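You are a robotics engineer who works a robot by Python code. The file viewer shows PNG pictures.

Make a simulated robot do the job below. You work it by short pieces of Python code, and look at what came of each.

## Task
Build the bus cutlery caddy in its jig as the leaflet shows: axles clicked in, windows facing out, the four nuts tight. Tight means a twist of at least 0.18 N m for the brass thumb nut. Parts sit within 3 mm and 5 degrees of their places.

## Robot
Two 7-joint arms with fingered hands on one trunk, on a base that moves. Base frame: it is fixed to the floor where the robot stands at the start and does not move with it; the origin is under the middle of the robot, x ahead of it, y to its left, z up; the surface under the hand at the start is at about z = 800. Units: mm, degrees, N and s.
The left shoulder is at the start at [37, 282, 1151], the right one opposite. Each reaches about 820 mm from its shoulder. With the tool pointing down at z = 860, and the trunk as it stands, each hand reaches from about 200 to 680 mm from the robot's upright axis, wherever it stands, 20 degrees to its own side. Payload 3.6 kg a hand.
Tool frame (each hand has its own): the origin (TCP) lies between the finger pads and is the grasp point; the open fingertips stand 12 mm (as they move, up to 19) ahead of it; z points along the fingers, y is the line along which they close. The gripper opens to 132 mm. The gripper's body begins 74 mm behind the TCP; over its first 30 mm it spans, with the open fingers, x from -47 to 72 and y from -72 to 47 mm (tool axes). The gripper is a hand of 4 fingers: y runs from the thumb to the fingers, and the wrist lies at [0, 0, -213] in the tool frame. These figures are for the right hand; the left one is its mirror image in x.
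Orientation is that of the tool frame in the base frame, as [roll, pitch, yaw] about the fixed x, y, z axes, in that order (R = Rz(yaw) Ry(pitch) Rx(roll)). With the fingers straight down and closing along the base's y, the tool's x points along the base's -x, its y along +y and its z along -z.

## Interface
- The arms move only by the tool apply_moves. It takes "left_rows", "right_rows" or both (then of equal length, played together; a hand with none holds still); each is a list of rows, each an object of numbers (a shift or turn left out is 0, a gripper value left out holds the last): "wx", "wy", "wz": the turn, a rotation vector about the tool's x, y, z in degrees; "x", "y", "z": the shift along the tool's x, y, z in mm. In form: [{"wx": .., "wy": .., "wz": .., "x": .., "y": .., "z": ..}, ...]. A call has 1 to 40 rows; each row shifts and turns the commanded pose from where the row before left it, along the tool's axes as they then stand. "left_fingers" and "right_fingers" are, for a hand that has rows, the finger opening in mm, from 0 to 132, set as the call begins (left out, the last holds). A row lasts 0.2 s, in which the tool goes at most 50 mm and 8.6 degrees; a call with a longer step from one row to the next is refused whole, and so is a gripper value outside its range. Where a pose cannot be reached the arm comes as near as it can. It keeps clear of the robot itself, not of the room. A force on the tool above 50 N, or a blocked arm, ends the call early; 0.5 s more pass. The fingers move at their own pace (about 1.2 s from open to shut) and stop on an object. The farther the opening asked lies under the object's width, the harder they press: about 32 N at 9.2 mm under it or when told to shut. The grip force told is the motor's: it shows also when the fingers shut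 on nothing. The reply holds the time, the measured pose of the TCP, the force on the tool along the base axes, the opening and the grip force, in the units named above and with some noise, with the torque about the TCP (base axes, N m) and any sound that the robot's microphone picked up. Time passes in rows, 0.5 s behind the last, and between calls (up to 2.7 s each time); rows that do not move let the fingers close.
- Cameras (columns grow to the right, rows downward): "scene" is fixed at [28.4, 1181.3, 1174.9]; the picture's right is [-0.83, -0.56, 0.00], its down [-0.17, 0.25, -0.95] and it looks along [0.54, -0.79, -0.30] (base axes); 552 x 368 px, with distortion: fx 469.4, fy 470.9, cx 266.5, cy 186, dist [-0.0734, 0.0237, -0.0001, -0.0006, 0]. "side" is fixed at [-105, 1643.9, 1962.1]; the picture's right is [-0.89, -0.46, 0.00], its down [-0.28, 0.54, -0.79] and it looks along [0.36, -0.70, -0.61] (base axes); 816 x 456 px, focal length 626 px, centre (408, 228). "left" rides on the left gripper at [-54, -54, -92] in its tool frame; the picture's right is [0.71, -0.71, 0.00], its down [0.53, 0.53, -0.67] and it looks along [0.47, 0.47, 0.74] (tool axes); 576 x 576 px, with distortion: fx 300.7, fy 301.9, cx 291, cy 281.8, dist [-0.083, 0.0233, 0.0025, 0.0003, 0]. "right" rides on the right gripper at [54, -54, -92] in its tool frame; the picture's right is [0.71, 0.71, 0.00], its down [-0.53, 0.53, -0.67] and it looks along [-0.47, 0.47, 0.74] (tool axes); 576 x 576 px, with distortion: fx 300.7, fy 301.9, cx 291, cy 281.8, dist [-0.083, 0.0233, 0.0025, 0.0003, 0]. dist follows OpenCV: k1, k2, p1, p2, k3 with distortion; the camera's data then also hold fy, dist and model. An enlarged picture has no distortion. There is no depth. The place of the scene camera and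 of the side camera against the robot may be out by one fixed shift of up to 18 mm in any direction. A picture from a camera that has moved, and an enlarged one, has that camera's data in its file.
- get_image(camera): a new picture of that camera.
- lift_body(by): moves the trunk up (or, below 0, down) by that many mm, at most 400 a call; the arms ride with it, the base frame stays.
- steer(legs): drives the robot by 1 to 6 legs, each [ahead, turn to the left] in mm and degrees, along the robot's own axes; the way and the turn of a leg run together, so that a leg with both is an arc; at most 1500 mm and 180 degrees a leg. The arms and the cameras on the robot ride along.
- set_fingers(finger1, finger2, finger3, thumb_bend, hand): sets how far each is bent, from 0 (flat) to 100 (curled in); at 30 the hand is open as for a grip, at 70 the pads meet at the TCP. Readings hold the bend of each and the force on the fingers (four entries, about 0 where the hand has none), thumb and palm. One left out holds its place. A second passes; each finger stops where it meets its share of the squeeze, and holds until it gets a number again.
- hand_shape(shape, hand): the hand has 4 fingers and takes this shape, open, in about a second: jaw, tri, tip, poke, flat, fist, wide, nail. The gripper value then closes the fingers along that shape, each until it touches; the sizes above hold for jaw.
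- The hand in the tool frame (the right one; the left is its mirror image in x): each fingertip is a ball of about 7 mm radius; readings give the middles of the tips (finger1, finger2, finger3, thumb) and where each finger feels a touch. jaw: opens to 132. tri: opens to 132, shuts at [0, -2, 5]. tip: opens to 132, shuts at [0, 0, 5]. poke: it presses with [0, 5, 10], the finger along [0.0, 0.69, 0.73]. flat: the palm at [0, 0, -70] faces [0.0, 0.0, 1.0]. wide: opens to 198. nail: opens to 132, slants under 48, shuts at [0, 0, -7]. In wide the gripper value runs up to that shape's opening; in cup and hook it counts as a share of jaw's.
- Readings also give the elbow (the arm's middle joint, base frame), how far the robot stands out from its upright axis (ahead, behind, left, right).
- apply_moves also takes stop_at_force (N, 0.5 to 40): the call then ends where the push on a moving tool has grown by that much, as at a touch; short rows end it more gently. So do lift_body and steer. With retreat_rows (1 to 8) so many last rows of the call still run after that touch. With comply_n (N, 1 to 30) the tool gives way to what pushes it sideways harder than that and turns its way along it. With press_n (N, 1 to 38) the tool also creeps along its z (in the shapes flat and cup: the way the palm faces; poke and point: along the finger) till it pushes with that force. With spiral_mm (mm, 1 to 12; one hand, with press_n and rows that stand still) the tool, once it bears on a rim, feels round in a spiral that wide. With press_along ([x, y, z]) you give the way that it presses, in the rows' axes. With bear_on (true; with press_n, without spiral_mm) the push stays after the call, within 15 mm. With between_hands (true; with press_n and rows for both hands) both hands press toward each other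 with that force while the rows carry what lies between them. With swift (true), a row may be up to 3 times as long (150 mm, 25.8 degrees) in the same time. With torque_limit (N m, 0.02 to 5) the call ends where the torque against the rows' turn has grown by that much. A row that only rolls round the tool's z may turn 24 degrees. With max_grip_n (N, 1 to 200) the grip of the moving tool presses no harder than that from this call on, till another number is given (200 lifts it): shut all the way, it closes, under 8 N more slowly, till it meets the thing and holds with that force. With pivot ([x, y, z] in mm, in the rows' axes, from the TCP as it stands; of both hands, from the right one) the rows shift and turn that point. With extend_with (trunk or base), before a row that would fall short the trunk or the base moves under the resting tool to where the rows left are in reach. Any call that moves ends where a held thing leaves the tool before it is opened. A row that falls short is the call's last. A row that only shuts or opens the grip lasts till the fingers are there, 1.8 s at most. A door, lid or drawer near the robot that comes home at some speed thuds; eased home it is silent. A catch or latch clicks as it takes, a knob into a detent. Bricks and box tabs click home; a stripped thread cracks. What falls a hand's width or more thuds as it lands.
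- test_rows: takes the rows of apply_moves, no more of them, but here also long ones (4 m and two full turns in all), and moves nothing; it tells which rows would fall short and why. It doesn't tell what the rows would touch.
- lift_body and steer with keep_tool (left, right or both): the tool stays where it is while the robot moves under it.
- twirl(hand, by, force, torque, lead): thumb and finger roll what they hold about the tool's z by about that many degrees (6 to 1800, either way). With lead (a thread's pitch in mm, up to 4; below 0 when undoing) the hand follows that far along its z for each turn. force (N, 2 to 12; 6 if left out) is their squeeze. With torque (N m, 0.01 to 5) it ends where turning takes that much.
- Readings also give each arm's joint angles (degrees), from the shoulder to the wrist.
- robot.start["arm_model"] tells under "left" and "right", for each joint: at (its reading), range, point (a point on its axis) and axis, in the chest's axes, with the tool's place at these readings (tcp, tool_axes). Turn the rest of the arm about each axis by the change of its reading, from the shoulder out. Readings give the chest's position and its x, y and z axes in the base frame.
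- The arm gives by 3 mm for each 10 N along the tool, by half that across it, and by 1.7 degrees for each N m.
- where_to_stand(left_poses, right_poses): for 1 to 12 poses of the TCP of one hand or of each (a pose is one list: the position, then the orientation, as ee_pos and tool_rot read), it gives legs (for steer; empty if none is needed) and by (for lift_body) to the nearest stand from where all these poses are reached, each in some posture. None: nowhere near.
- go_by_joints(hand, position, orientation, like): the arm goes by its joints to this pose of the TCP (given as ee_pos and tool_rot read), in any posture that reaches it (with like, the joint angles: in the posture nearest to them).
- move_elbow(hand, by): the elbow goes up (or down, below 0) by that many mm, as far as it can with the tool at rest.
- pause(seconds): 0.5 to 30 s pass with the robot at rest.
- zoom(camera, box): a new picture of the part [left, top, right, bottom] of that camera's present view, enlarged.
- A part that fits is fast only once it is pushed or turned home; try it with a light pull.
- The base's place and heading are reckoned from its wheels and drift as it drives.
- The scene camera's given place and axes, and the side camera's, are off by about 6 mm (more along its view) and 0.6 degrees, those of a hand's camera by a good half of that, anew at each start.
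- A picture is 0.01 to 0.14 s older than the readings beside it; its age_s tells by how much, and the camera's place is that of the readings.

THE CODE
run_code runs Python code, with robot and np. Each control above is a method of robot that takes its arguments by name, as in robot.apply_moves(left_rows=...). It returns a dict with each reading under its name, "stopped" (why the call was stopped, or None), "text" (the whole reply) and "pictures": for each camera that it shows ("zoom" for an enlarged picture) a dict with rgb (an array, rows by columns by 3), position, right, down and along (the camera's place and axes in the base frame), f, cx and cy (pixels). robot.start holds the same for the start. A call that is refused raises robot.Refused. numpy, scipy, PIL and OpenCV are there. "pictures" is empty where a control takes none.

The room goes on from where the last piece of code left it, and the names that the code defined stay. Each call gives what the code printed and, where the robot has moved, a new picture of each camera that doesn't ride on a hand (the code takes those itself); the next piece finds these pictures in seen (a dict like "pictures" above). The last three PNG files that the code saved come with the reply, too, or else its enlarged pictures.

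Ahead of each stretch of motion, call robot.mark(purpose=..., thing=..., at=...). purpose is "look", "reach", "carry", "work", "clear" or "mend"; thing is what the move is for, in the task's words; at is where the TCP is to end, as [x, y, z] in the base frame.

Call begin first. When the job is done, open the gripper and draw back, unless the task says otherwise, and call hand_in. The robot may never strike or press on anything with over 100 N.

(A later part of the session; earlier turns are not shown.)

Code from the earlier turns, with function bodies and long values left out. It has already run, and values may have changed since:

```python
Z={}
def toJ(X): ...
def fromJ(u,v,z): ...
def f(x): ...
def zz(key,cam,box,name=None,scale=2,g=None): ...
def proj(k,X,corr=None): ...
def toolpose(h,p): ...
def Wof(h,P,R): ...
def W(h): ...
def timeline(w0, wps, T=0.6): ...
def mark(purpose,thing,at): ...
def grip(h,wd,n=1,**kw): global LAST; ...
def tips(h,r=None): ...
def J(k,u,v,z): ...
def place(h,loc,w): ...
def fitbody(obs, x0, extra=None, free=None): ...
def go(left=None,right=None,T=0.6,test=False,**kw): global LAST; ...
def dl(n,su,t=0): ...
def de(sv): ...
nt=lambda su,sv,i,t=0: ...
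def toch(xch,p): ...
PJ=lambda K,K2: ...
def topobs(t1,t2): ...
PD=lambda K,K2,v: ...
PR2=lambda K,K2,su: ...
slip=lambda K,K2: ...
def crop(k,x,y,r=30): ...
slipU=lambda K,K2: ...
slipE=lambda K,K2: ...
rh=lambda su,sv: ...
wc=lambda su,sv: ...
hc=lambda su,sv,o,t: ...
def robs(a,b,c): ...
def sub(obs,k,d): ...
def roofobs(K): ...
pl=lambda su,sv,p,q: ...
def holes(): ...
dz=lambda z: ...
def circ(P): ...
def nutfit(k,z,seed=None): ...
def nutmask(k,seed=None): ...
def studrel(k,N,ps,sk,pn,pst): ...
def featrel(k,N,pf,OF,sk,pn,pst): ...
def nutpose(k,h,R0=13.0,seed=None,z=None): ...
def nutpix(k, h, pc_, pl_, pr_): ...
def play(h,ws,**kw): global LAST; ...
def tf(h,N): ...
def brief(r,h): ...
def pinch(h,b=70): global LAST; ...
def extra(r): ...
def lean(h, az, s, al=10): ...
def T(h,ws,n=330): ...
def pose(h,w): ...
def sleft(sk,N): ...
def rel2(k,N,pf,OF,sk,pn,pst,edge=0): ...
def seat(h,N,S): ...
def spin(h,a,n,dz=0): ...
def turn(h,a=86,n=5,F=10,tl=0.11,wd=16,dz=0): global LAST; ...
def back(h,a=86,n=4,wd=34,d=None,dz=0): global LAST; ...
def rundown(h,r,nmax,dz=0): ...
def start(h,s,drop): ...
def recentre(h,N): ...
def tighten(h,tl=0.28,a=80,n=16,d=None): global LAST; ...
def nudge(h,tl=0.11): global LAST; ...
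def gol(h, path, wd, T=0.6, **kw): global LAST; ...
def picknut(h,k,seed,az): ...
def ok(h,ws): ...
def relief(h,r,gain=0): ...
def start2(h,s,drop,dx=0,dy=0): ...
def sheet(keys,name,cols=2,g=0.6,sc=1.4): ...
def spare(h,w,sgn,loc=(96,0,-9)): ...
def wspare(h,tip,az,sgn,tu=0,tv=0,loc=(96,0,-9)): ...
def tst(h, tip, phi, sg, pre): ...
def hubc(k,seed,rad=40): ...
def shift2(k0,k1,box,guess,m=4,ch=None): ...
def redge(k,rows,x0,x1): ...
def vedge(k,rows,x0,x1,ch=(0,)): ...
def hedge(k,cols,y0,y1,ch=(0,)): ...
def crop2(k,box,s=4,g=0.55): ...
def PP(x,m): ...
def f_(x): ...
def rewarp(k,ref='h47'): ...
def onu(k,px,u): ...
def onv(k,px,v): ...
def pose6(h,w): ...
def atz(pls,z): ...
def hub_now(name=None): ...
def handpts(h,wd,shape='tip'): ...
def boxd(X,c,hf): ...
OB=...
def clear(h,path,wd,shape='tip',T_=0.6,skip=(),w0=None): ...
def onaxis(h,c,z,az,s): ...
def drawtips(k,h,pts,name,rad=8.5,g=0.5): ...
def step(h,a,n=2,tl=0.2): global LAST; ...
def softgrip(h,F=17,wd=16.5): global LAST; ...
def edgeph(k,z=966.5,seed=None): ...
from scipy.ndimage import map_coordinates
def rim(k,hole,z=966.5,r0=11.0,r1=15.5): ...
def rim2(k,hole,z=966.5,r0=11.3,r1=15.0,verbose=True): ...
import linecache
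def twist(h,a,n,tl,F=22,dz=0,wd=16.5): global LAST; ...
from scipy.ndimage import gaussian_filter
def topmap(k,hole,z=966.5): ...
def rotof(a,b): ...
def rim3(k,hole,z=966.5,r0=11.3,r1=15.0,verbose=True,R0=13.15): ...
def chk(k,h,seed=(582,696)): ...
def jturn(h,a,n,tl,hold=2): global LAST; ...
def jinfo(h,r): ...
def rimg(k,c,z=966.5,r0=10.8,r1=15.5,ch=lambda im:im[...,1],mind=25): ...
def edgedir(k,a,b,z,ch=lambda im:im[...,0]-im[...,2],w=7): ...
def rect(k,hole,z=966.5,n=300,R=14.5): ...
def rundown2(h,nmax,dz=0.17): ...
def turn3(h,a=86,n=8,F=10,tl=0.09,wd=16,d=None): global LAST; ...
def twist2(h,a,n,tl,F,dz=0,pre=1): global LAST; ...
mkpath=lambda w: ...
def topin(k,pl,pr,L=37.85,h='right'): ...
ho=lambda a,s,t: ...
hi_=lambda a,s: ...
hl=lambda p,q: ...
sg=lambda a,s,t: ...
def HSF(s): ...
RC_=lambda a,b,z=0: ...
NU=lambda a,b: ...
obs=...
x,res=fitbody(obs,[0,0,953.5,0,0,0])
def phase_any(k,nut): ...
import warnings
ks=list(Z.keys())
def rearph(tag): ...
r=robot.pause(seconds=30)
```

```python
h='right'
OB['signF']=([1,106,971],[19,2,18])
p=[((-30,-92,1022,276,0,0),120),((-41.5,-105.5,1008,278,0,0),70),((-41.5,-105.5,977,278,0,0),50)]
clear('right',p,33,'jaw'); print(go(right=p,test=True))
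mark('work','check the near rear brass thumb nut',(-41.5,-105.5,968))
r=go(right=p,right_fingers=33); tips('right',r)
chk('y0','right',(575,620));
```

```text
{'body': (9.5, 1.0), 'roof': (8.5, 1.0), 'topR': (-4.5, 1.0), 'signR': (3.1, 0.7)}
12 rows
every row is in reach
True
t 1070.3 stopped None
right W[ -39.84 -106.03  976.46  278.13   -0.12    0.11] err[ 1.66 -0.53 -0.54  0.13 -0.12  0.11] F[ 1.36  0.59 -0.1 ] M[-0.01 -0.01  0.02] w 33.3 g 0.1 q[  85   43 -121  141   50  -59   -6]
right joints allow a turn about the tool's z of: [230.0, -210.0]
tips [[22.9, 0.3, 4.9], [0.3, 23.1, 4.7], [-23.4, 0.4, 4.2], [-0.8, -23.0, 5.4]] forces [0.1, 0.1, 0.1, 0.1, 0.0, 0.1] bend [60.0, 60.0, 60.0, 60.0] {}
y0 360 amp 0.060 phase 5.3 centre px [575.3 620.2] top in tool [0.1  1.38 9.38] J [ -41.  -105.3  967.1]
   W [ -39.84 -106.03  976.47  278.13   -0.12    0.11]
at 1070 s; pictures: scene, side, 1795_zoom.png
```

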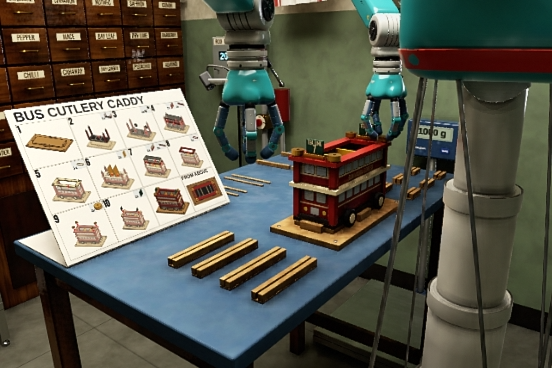

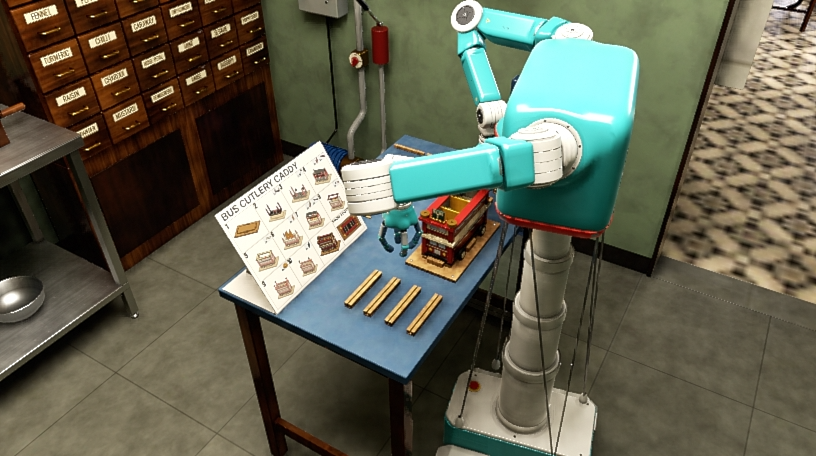

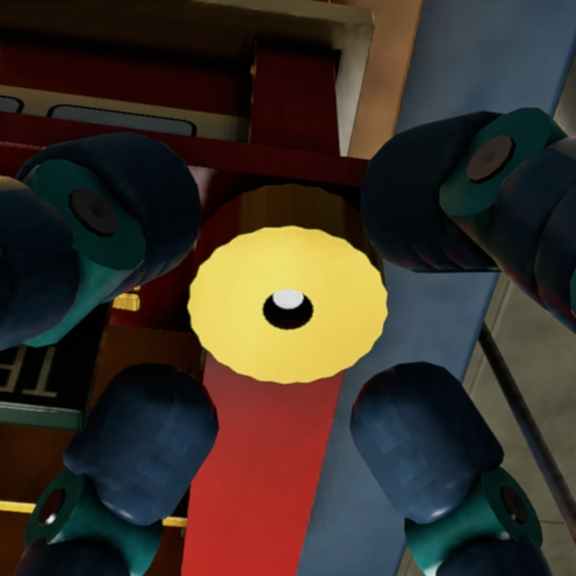

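```python
r=robot.apply_moves(right_rows=[{'x':0.1,'y':0.6,'z':3.0},{'z':2.8},{'z':1.7}],stop_at_force=3); LAST=r; brief(r,h)
if not extra(r) and r['right_contact_force'][2]<4:
    r=robot.apply_moves(right_rows=[{},{'z':0.4}],right_fingers=22.5,max_grip_n=12); LAST=r; brief(r,h); jinfo(h,r)
    r=robot.apply_moves(right_rows=[{'z':0.3},{},{}],right_fingers=18.5,max_grip_n=13); LAST=r; brief(r,h); jinfo(h,r)
chk('y1','right',(570,690));
```

```text
t 1071.3 F [-0.5  0.2  0.4] Mz -0.02 w 33.3 g 0.0 spare [ 22.9   4.9 -23.4   4.2] yaw -130.7 z 969.1 []
t 1072.6 F [-1.4  0.4  0.4] Mz -0.04 w 24.1 g 4.5 spare [ 17.5   5.3 -16.9   4.9] yaw -130.7 z 968.9 []
   M [-0.01, 0.02, -0.04] meanF None ff [3.1, 2.9, 2.6, 0.1, 1.9, 0.0] tip r [17.5 17.5 16.9 18.2] z [5.3 5.5 4.9 4.3]
t 1073.5 F [ 0.2 -0.8  0.3] Mz -0.08 w 23.0 g 13.0 spare [ 15.7   4.5 -15.8   4.2] yaw -130.8 z 968.7 []
   M [-0.01, 0.01, -0.08] meanF [-0.47, 0.15, -0.13] ff [11.0, 10.3, 10.5, 0.0, 9.5, 0.1] tip r [15.7 16.2 15.8 15.5] z [4.5 3.3 4.2 3.2]
y1 211 amp 0.054 phase 5.2 centre px [563.3 690. ] top in tool [-0.03  0.53  1.71] J [ -41.8 -105.3  966.9]
   W [ -41.41 -105.68  968.59  277.8     0.07    0.04]
at 1074 s; pictures: scene, side, 1801_zoom.png
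```

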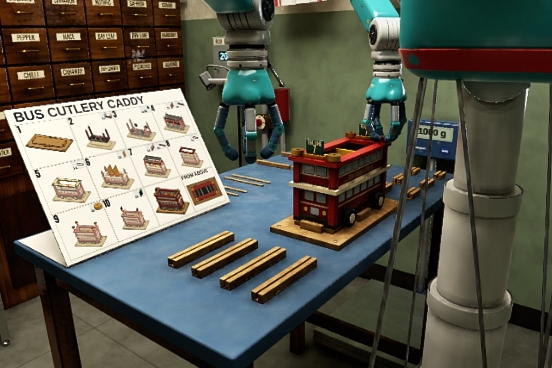

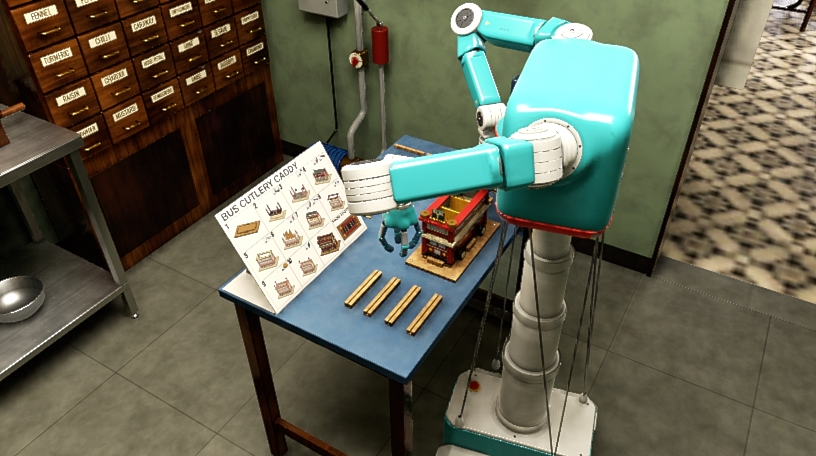

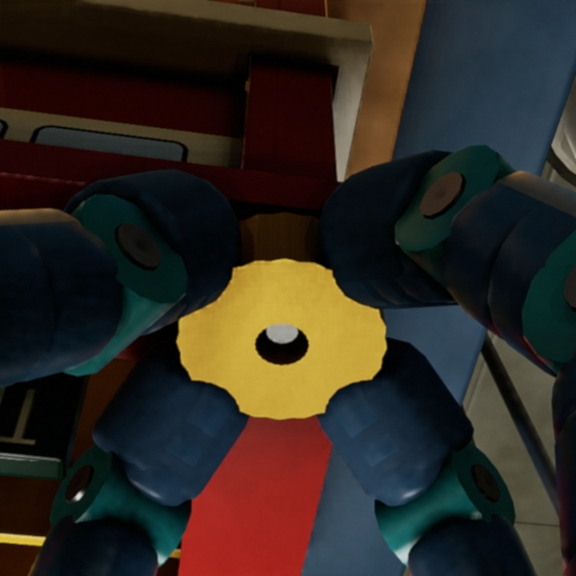

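```python
r=jturn('right',5,2,0.33); print(r['right_touch'])
chk('y2','right',(565,690));
```

```text
t 1074.4 F [ 0.7 -0.4 -1. ] Mz 0.08 w 22.9 g 13.1 spare [ 15.7   4.5 -15.8   4.2] yaw -135.6 z 968.6 []
   M [-0.03, 0.0, 0.08] meanF [0.41, 0.04, 0.02] ff [10.4, 9.9, 10.2, 0.0, 9.5, 0.0] tip r [15.7 16.2 15.8 15.5] z [4.5 3.3 4.2 3.2]
[[11.7, 0.0, 5.4], [-0.1, 12.5, 4.7], [-11.3, 0.0, 4.1], [-0.2, -12.0, 4.1]]
y2 209 amp 0.058 phase 5.3 centre px [561.7 691. ] top in tool [-0.12  0.48  1.65] J [ -41.5 -105.1  967. ]
   W [ -41.27 -105.53  968.66  273.15    0.11    0.14]
at 1074 s; pictures: scene, side, 1805_zoom.png
```

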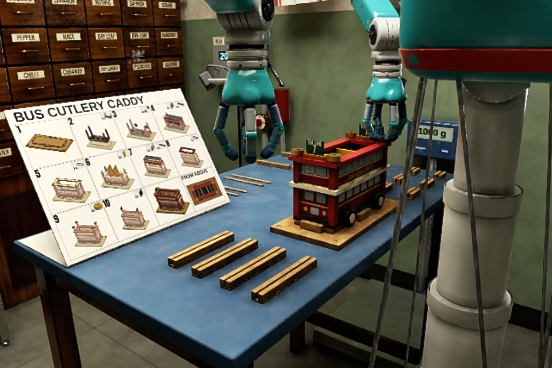

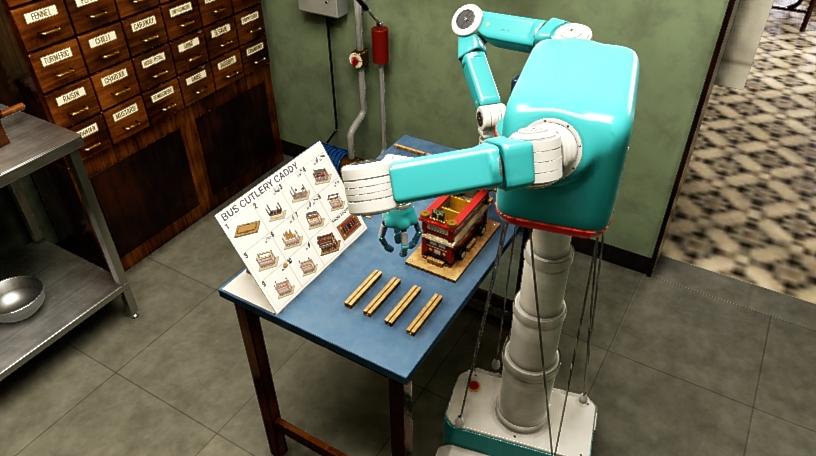

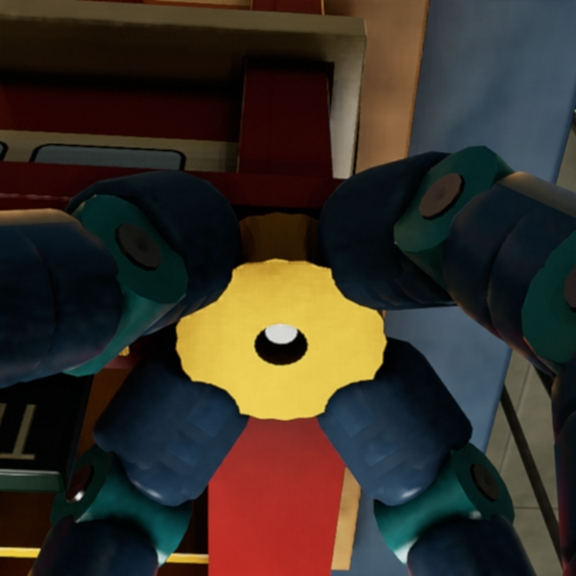

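```python
import inspect
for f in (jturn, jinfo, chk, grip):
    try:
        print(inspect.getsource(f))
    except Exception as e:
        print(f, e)
print(W)
try:
    print(chk('yN','right',(562,690)))
except Exception as e:
    print('err',e)
```

```text
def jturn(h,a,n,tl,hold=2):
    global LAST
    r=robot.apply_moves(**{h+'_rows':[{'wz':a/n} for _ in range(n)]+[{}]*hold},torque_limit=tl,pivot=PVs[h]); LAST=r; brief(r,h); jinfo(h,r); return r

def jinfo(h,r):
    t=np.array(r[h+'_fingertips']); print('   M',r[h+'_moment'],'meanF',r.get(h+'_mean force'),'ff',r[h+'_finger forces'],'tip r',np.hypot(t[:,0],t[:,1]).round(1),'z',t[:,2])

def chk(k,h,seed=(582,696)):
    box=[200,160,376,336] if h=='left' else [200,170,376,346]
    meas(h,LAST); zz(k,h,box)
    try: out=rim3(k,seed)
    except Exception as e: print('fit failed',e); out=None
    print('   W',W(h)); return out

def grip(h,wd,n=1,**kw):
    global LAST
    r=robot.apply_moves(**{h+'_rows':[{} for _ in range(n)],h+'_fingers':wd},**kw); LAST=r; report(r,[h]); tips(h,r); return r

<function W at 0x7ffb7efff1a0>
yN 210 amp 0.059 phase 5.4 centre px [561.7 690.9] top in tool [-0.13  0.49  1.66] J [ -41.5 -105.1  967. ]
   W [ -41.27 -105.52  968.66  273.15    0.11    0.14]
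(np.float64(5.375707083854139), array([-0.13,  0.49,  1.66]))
at 1074 s; pictures: 1808_zoom.png
```

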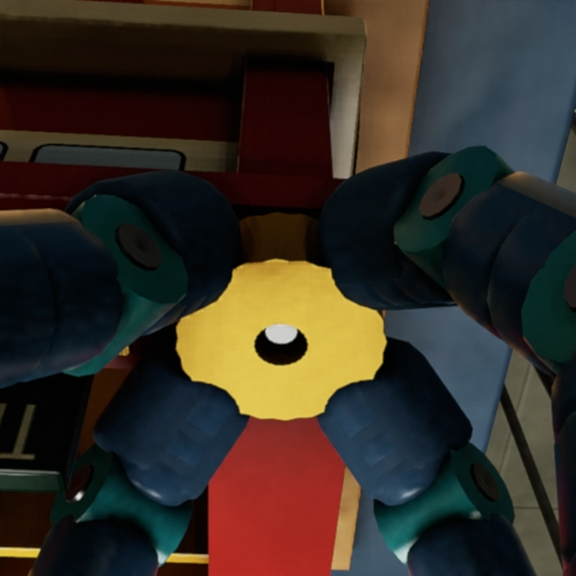

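```python
mark('work','near rear brass thumb nut',(-41,-106,968.7))
r=jturn('right',4,2,0.2)
chk('yO','right',(562,690))
```

```text
t 1075.5 F [0.7 1.2 0.4] Mz 0.21 w 22.9 g 13.3 spare [ 15.7   4.5 -15.8   4.2] yaw -139.2 z 969.3 []
   M [0.02, -0.04, 0.21] meanF [0.06, 1.1, 0.06] ff [10.3, 10.2, 10.5, 0.1, 9.1, 0.0] tip r [15.7 16.2 15.8 15.5] z [4.5 3.3 4.2 3.2]
yO 206 amp 0.059 phase 4.5 centre px [561.  692.4] top in tool [-0.22  0.51  1.62] J [ -41.8 -104.9  967.1]
   W [ -41.63 -105.37  968.73  269.51    0.18    0.15]
at 1075 s; pictures: scene, side, 1811_zoom.png
```

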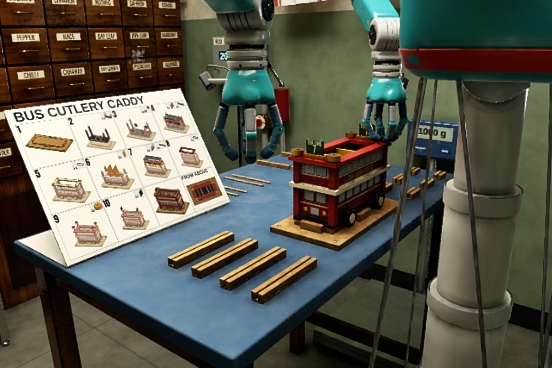

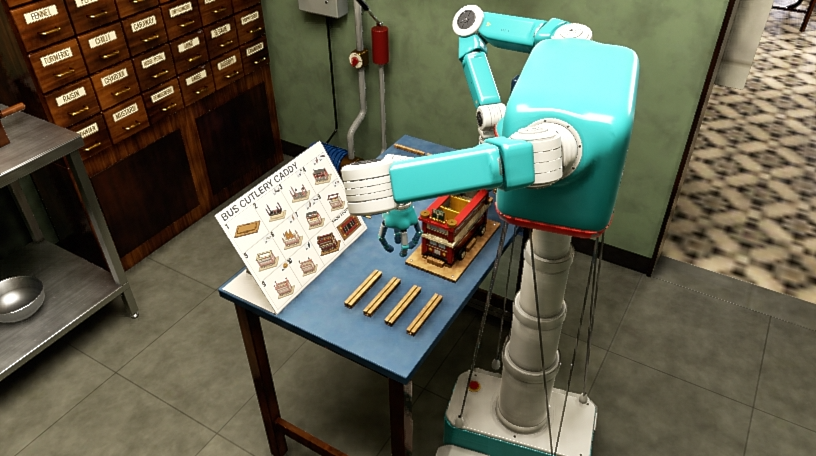

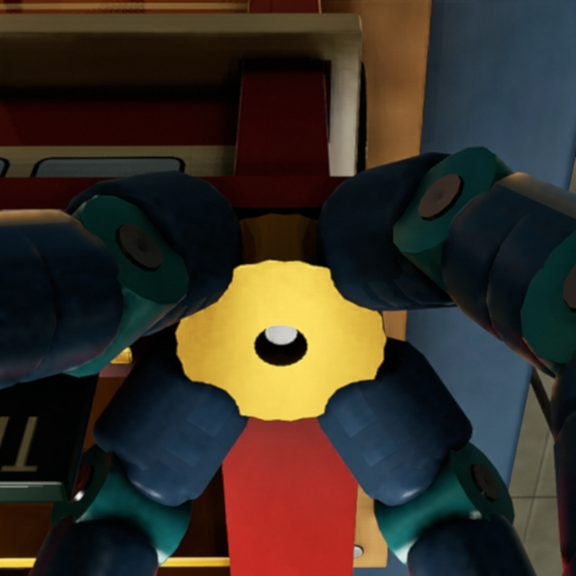

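```python
r=jturn('right',2.2,2,0.1)
chk('yP','right',(562,690))
```

```text
t 1076.7 F [ 0.2 -0.6  0. ] Mz 0.3 w 22.9 g 13.4 spare [ 15.7   4.5 -15.8   4.2] yaw -141.3 z 969.3 []
   M [-0.04, 0.0, 0.3] meanF [0.45, 0.11, -0.21] ff [10.6, 10.0, 10.7, 0.1, 10.1, 0.0] tip r [15.7 16.2 15.8 15.5] z [4.5 3.3 4.2 3.2]
yP 204 amp 0.060 phase 4.3 centre px [559.3 691.1] top in tool [-0.2   0.34  1.6 ] J [ -41.1 -105.3  965.6]
   W [ -41.01 -105.7   967.22  267.35   -0.01    0.02]
at 1077 s; pictures: scene, side, 1815_zoom.png
```

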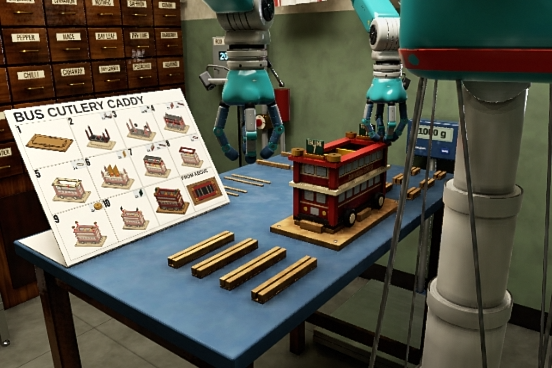

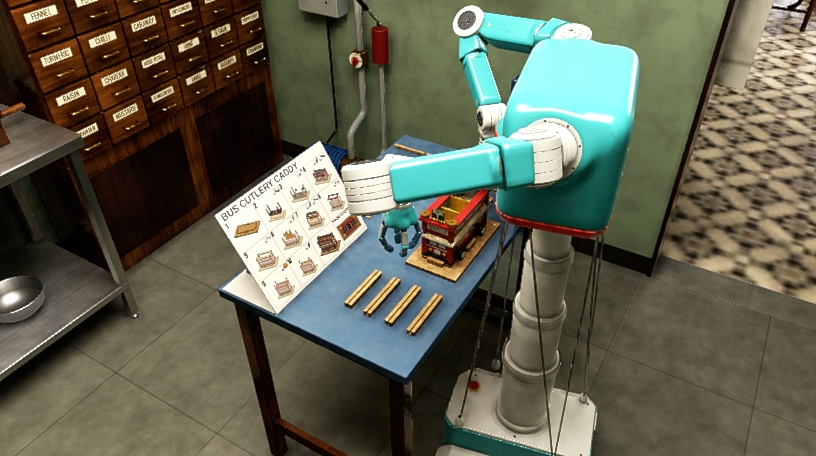

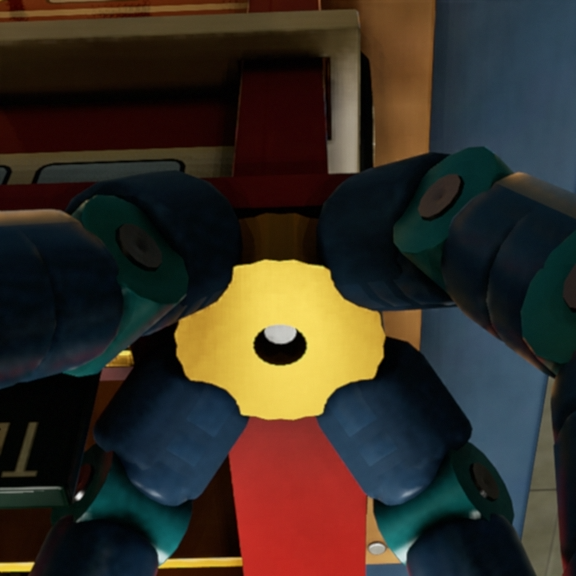

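```python
mark('clear','near rear brass thumb nut',(-41,-106,1014))
r=robot.apply_moves(right_rows=[{'z':-0.7},{},{},{},{}],right_fingers=32); LAST=r
brief(r,'right'); jinfo('right',r)
chk('yQ','right',(562,690))
```

```text
t 1078.5 F [-0.6  1.  -0.1] Mz -0.02 w 31.1 g 0.2 spare [ 22.6   5.2 -23.7   5.4] yaw -141.8 z 970.2 []
   M [0.03, -0.03, -0.02] meanF [0.1, -0.2, 0.14] ff [0.0, 0.1, 0.0, 0.0, 0.1, 0.0] tip r [22.6 21.7 23.7 22.7] z [5.2 5.1 5.4 6. ]
yQ 360 amp 0.061 phase 5.0 centre px [569.2 676.3] top in tool [0.39 0.62 2.79] J [ -41.6 -105.8  967.1]
   W [ -40.85 -106.02  969.84  266.94    0.06    0.  ]
at 1079 s; pictures: scene, side, 1819_zoom.png
```

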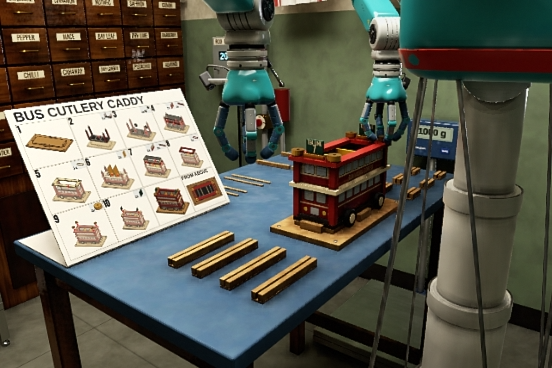

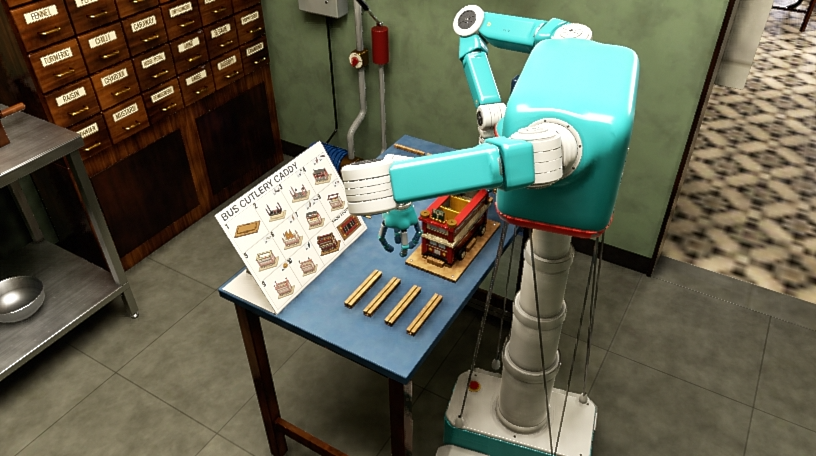

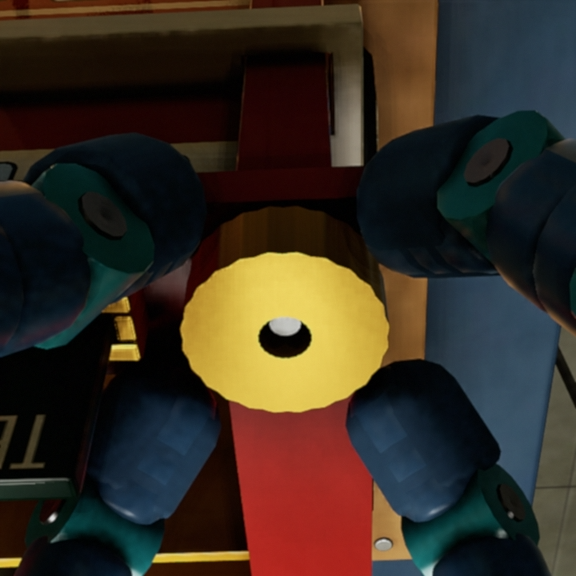

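```python
print(OB)
path=[((-41,-106,1016,267,0,0),60),((30,-200,1018,262,0,0),120),((35,-290,1005,255,0,0),120)]
clear('right',path,32,'jaw')
go(right=path,test=2)
print(LAST['right_joint angles'] if 'right_joint angles' in LAST else [k for k in LAST])
```

```text
{'body': ((0, -1, 885), (50, 115, 68)), 'deck': ((0, -1, 894), (57, 121, 4)), 'roof': ((0, -1, 950), (57, 121, 4)), 'wheelF': ((0, 63, 831), (63, 19, 19)), 'wheelR': ((0, -65, 831), (63, 19, 19)), 'topF': ((0, 105, 960), (57, 14, 7)), 'topR': ((0, -107, 960), (57, 14, 7)), 'jig': ((0, 0, 805), (80, 150, 5.5)), 'stayR': ((-150, -85, 950), (4, 4, 200)), 'stayL': ((-150, 150, 950), (4, 4, 200)), 'racks': ((-35, -320, 810), (50, 140, 12)), 'divracks': ((100, -280, 820), (14, 90, 30)), 'signs': ([-68.5, -429, 820], [8, 22, 19]), 'board': ((330, 280, 900), (70, 212, 110)), 'signR': ([0, -105.5, 971], [19, 2, 18]), 'signF': ([1, 106, 971], [19, 2, 18])}
{'body': (2.3, 0.0), 'roof': (1.3, 0.0), 'topR': (-8.5, 0.0), 'signR': (4.2, 0.0)}
16 rows
right hand would fall short: row 6, 7 (row 6: joint 3, 4 at its end (1 is at the shoulder); short by 5.0 mm and 0.0 degrees; another posture of the arm reaches the last pose; with extend_with the robot looks for a place from which the rows are in reach)
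[[ -40.9 -106.   969.8  266.9    0.1    0. ]
 [ -40.9 -106.   971.9  266.9    0.1    0. ]
 [ -40.9 -106.   977.6  267.     0.     0. ]
 [ -40.9 -106.   986.9  267.     0.     0. ]
 [ -40.9 -106.   998.5  267.     0.     0. ]
 [ -38.3 -109.5 1008.   266.8    0.     0. ]
 [ -31.3 -118.8 1014.   266.3    0.     0. ]
 [ -19.9 -133.9 1016.6  265.5    0.     0. ]
 [  -5.9 -152.5 1017.   264.5    0.     0. ]
 [   8.2 -171.1 1017.4  263.5    0.     0. ]
 [  20.  -190.5 1017.1  262.4    0.     0. ]
 [  27.9 -211.3 1015.7  261.     0.     0. ]
 [  31.8 -233.4 1013.2  259.4    0.     0. ]
 [  33.1 -256.3 1009.9  257.6    0.     0. ]
 [  34.2 -274.7 1007.2  256.2    0.     0. ]
 [  34.8 -285.9 1005.6  255.3    0.     0. ]
 [  35.  -290.  1005.   255.     0.     0. ]]
[81.4, 43.7, -118.6, 139.8, 49.9, -61.3, 2.8]
at 1079 s; pictures: scene, side
```

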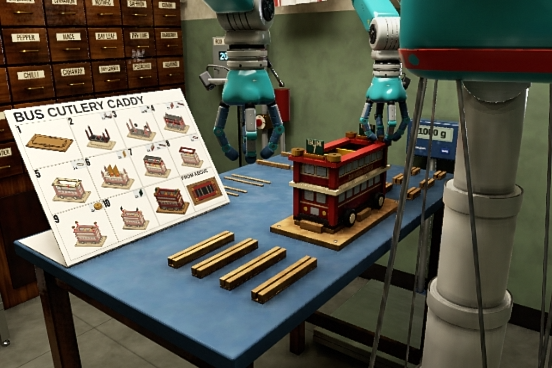

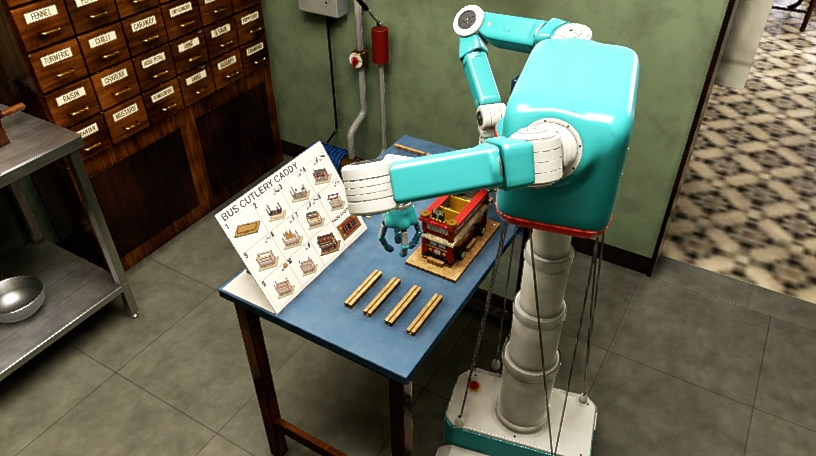

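```python
cands=[
 [((-41,-106,1004,267,0,0),60),((-30,-108,1010,267,0,0),60),((15,-135,1012,265,0,0),100),((45,-200,1012,262,0,0),120),((50,-290,1005,258,0,0),120)],
 [((-41,-106,1008,267,0,0),60),((20,-135,1013,267,0,0),100),((45,-200,1012,267,0,0),120),((50,-290,1005,267,0,0),120)],
 [((-41,-106,1000,267,0,0),60),((-41,-140,1000,267,0,0),80),((-20,-200,985,267,0,0),120),((35,-290,985,267,0,0),120)],
]
for p in cands:
    clear('right',p,32,'jaw'); go(right=p,test=1)
    at,D=timeline(W('right'),p,0.6); P=handpts('right',32,'jaw'); c,hf=OB['signR']
    print([round(float((boxd(place('right',P[:,:3],at(t)),c,hf)-P[:,3]).min()),1) for t in np.linspace(0,D,18)])
```

```text
{'body': (2.3, 0.0), 'roof': (1.3, 0.0), 'topR': (-8.5, 0.0), 'signR': (3.7, 0.23)}
17 rows
every row is in reach
[4.2, 4.2, 4.2, 4.2, 3.7, 5.3, 6.4, 7.4, 10.1, 20.7, 35.8, 52.6, 71.5, 91.6, 111.6, 127.4, 137.1, 140.6]
{'body': (2.3, 0.0), 'roof': (1.3, 0.0), 'topR': (-8.5, 0.0), 'signR': (3.4, 0.25)}
17 rows
every row is in reach
[4.2, 4.2, 4.2, 4.2, 3.5, 4.4, 6.0, 7.5, 10.9, 21.3, 36.7, 54.2, 73.7, 94.4, 115.1, 131.4, 141.4, 145.0]
{'body': (2.3, 0.0), 'roof': (1.3, 0.0), 'topR': (-8.5, 0.0), 'signR': (-2.9, 0.3)}
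15 rows
right hand would fall short: row 5, 6, 7, 8 (row 5: joint 4 at its end (1 is at the shoulder); short by 7.0 mm and 0.0 degrees; another posture of the arm reaches the last pose; with extend_with the robot looks for a place from which the rows are in reach)
[4.2, 4.2, 4.2, 4.2, 1.8, -2.6, -1.9, 8.1, 20.8, 36.6, 53.3, 70.0, 84.7, 100.5, 116.9, 129.3, 136.9, 139.6]
at 1079 s; pictures: scene, side
```

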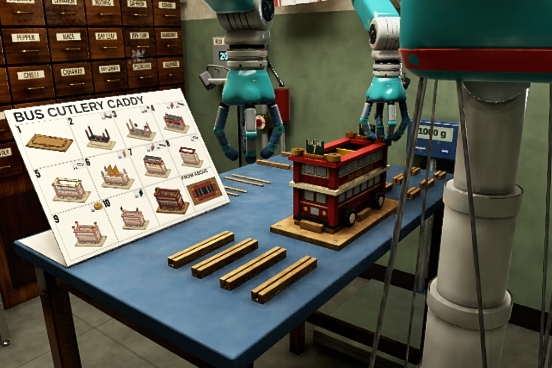

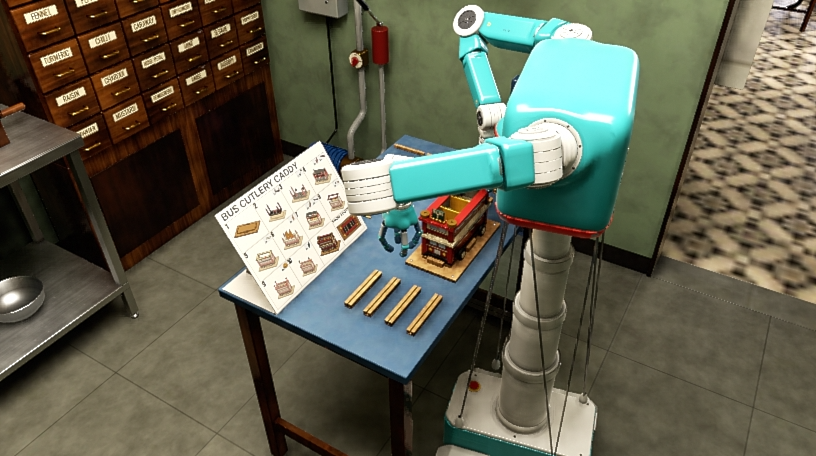

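```python
cands=[
 [((-41.5,-106,1012,267,0,0),55),((-25,-110,1017,267,0,0),50),((20,-140,1019,266,0,0),100),((48,-200,1015,264,0,0),120),((52,-290,1005,262,0,0),120)],
 [((-41.5,-106,1010,267,0,0),55),((-36,-106,1012,267,0,0),25),((20,-135,1020,266,0,0),90),((48,-200,1015,264,0,0),120),((52,-290,1005,262,0,0),120)],
]
for p in cands:
    go(right=p,test=1)
    at,D=timeline(W('right'),p,0.6); P=handpts('right',32,'jaw'); c,hf=OB['signR']
    print([round(float((boxd(place('right',P[:,:3],at(t)),c,hf)-P[:,3]).min()),1) for t in np.linspace(0,D,24)])
```

```text
18 rows
every row is in reach
[4.2, 4.2, 4.2, 4.3, 4.3, 4.5, 6.8, 10.1, 12.7, 13.3, 13.7, 14.6, 17.4, 24.4, 35.2, 47.7, 61.1, 76.4, 92.5, 108.8, 123.2, 133.7, 140.1, 142.5]
19 rows
every row is in reach
[4.2, 4.2, 4.2, 4.3, 4.3, 4.6, 7.0, 9.5, 10.9, 11.1, 12.0, 13.7, 16.6, 23.0, 33.5, 46.2, 59.7, 75.1, 91.4, 107.9, 122.7, 133.4, 140.0, 142.5]
at 1079 s; pictures: scene, side
```

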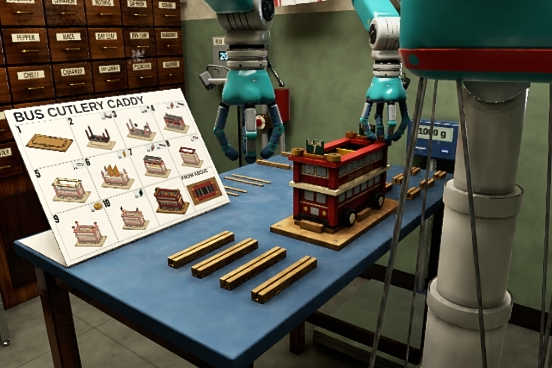

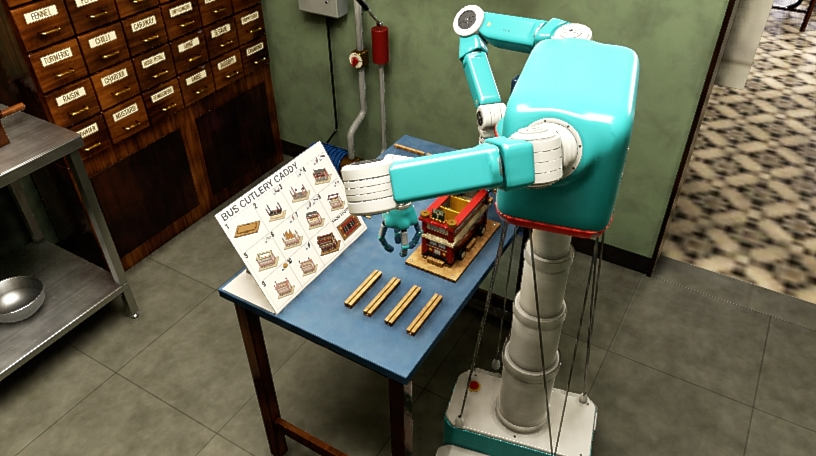

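```python
mark('clear','bus cutlery caddy',(52,-290,1005))
r=go(right=cands[0])
print(r['stopped'], [l for l in r['text'].split('\n') if 'sound' in l.lower() or 'hear' in l.lower()])
from PIL import Image
z=robot.zoom(camera='scene',box=[255,115,425,265]); Image.fromarray(z['pictures']['zoom']['rgb']).save('fin1.png')
z=robot.zoom(camera='side',box=[395,175,515,290]); Image.fromarray(z['pictures']['zoom']['rgb']).save('fin2.png')
g=robot.get_image(camera='right'); Image.fromarray(g['pictures']['right']['rgb']).save('fin3.png')
```

```text
t 1082.6 stopped None
right W[  49.35 -290.03 1005.78  261.73    0.19    0.1 ] err[-2.65 -0.03  0.78 -0.27  0.19  0.1 ] F[ 0.12 -0.29 -0.3 ] M[-0.02 -0.01  0.02] w 31.1 g 0.1 q[ 101   84 -146  134   65  -39  -44]
right joints allow a turn about the tool's z of: [220.0, -130.0]
None []
at 1083 s; pictures: scene, side, fin1.png, fin2.png, fin3.png
```

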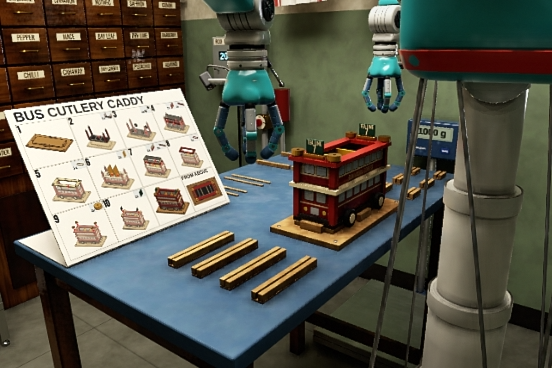

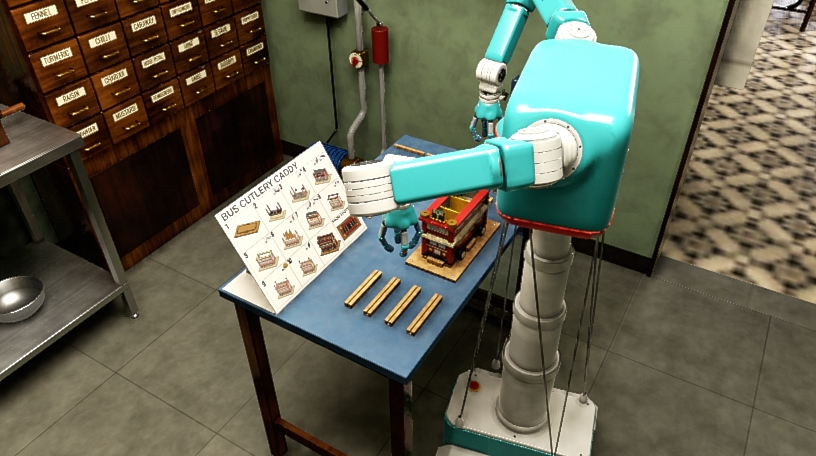

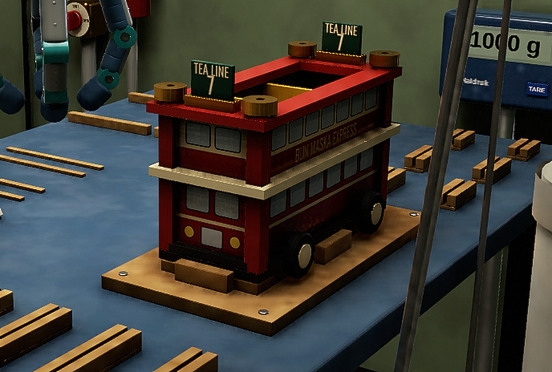

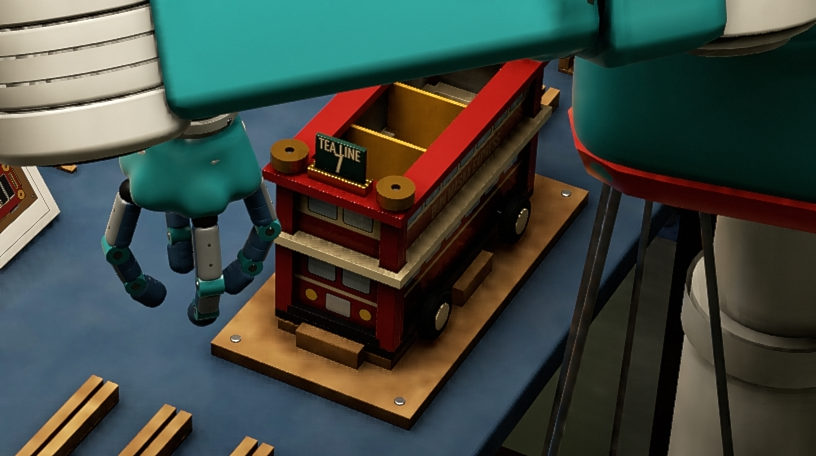

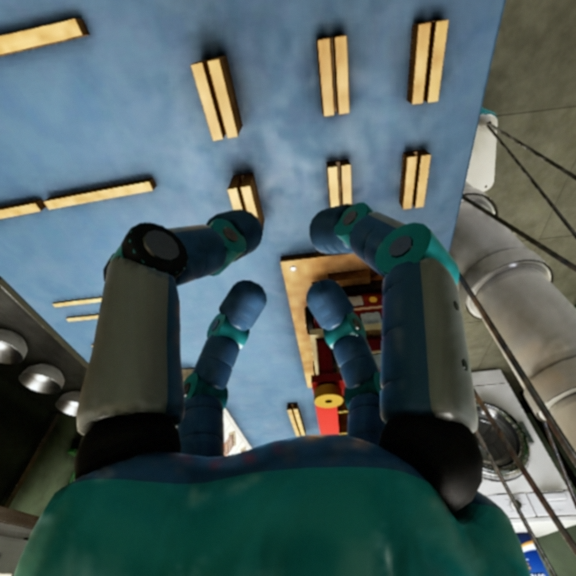

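```python
z=robot.zoom(camera='scene',box=[0,85,125,180]); Image.fromarray(z['pictures']['zoom']['rgb']).save('l1.png')
z=robot.zoom(camera='scene',box=[110,85,235,180]); Image.fromarray(z['pictures']['zoom']['rgb']).save('l2.png')
z=robot.zoom(camera='scene',box=[55,160,235,270]); Image.fromarray(z['pictures']['zoom']['rgb']).save('l3.png')
```

```text
at 1083 s; pictures: l1.png, l2.png, l3.png
```

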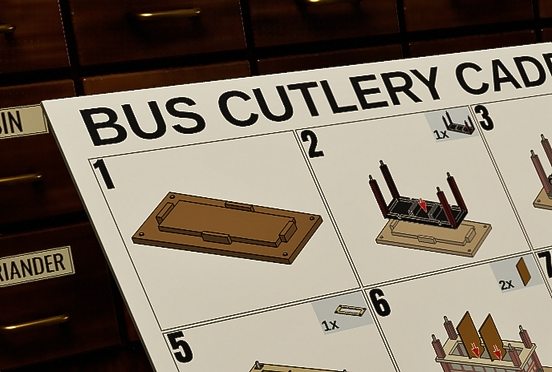

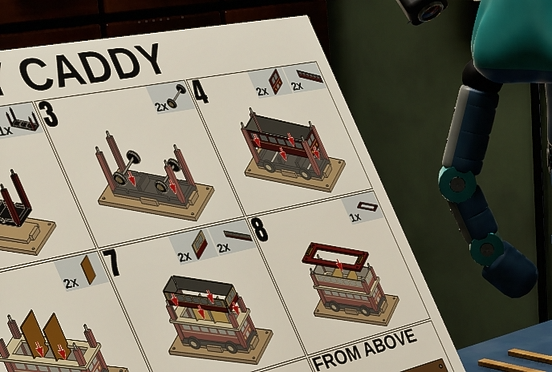

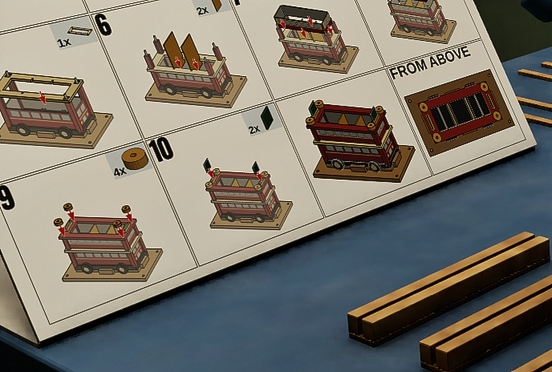

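```python
zz('hubF','scene',[300,160,392,235],'hub.png',2,1.6)
for s in ((612,578),(899,408)):
    print(s,hubc('hubF',s))
print([k for k in Z if 'hub' in k.lower()])
```

```text
(612, 578) (array([612.48, 577.79]), np.float64(950.1))
(899, 408) (array([899.73, 407.62]), np.float64(707.9))
['hubF']
at 1083 s; pictures: hub.png
```

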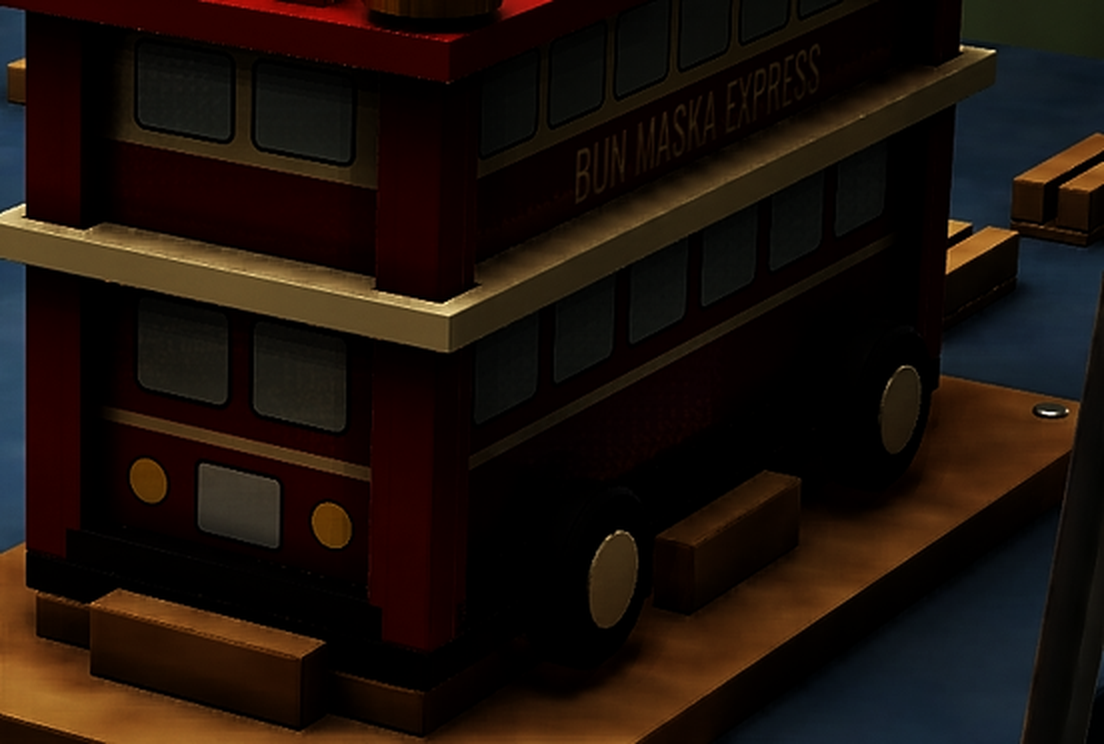

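Request:
hand_in()

```text
Handed in.
```

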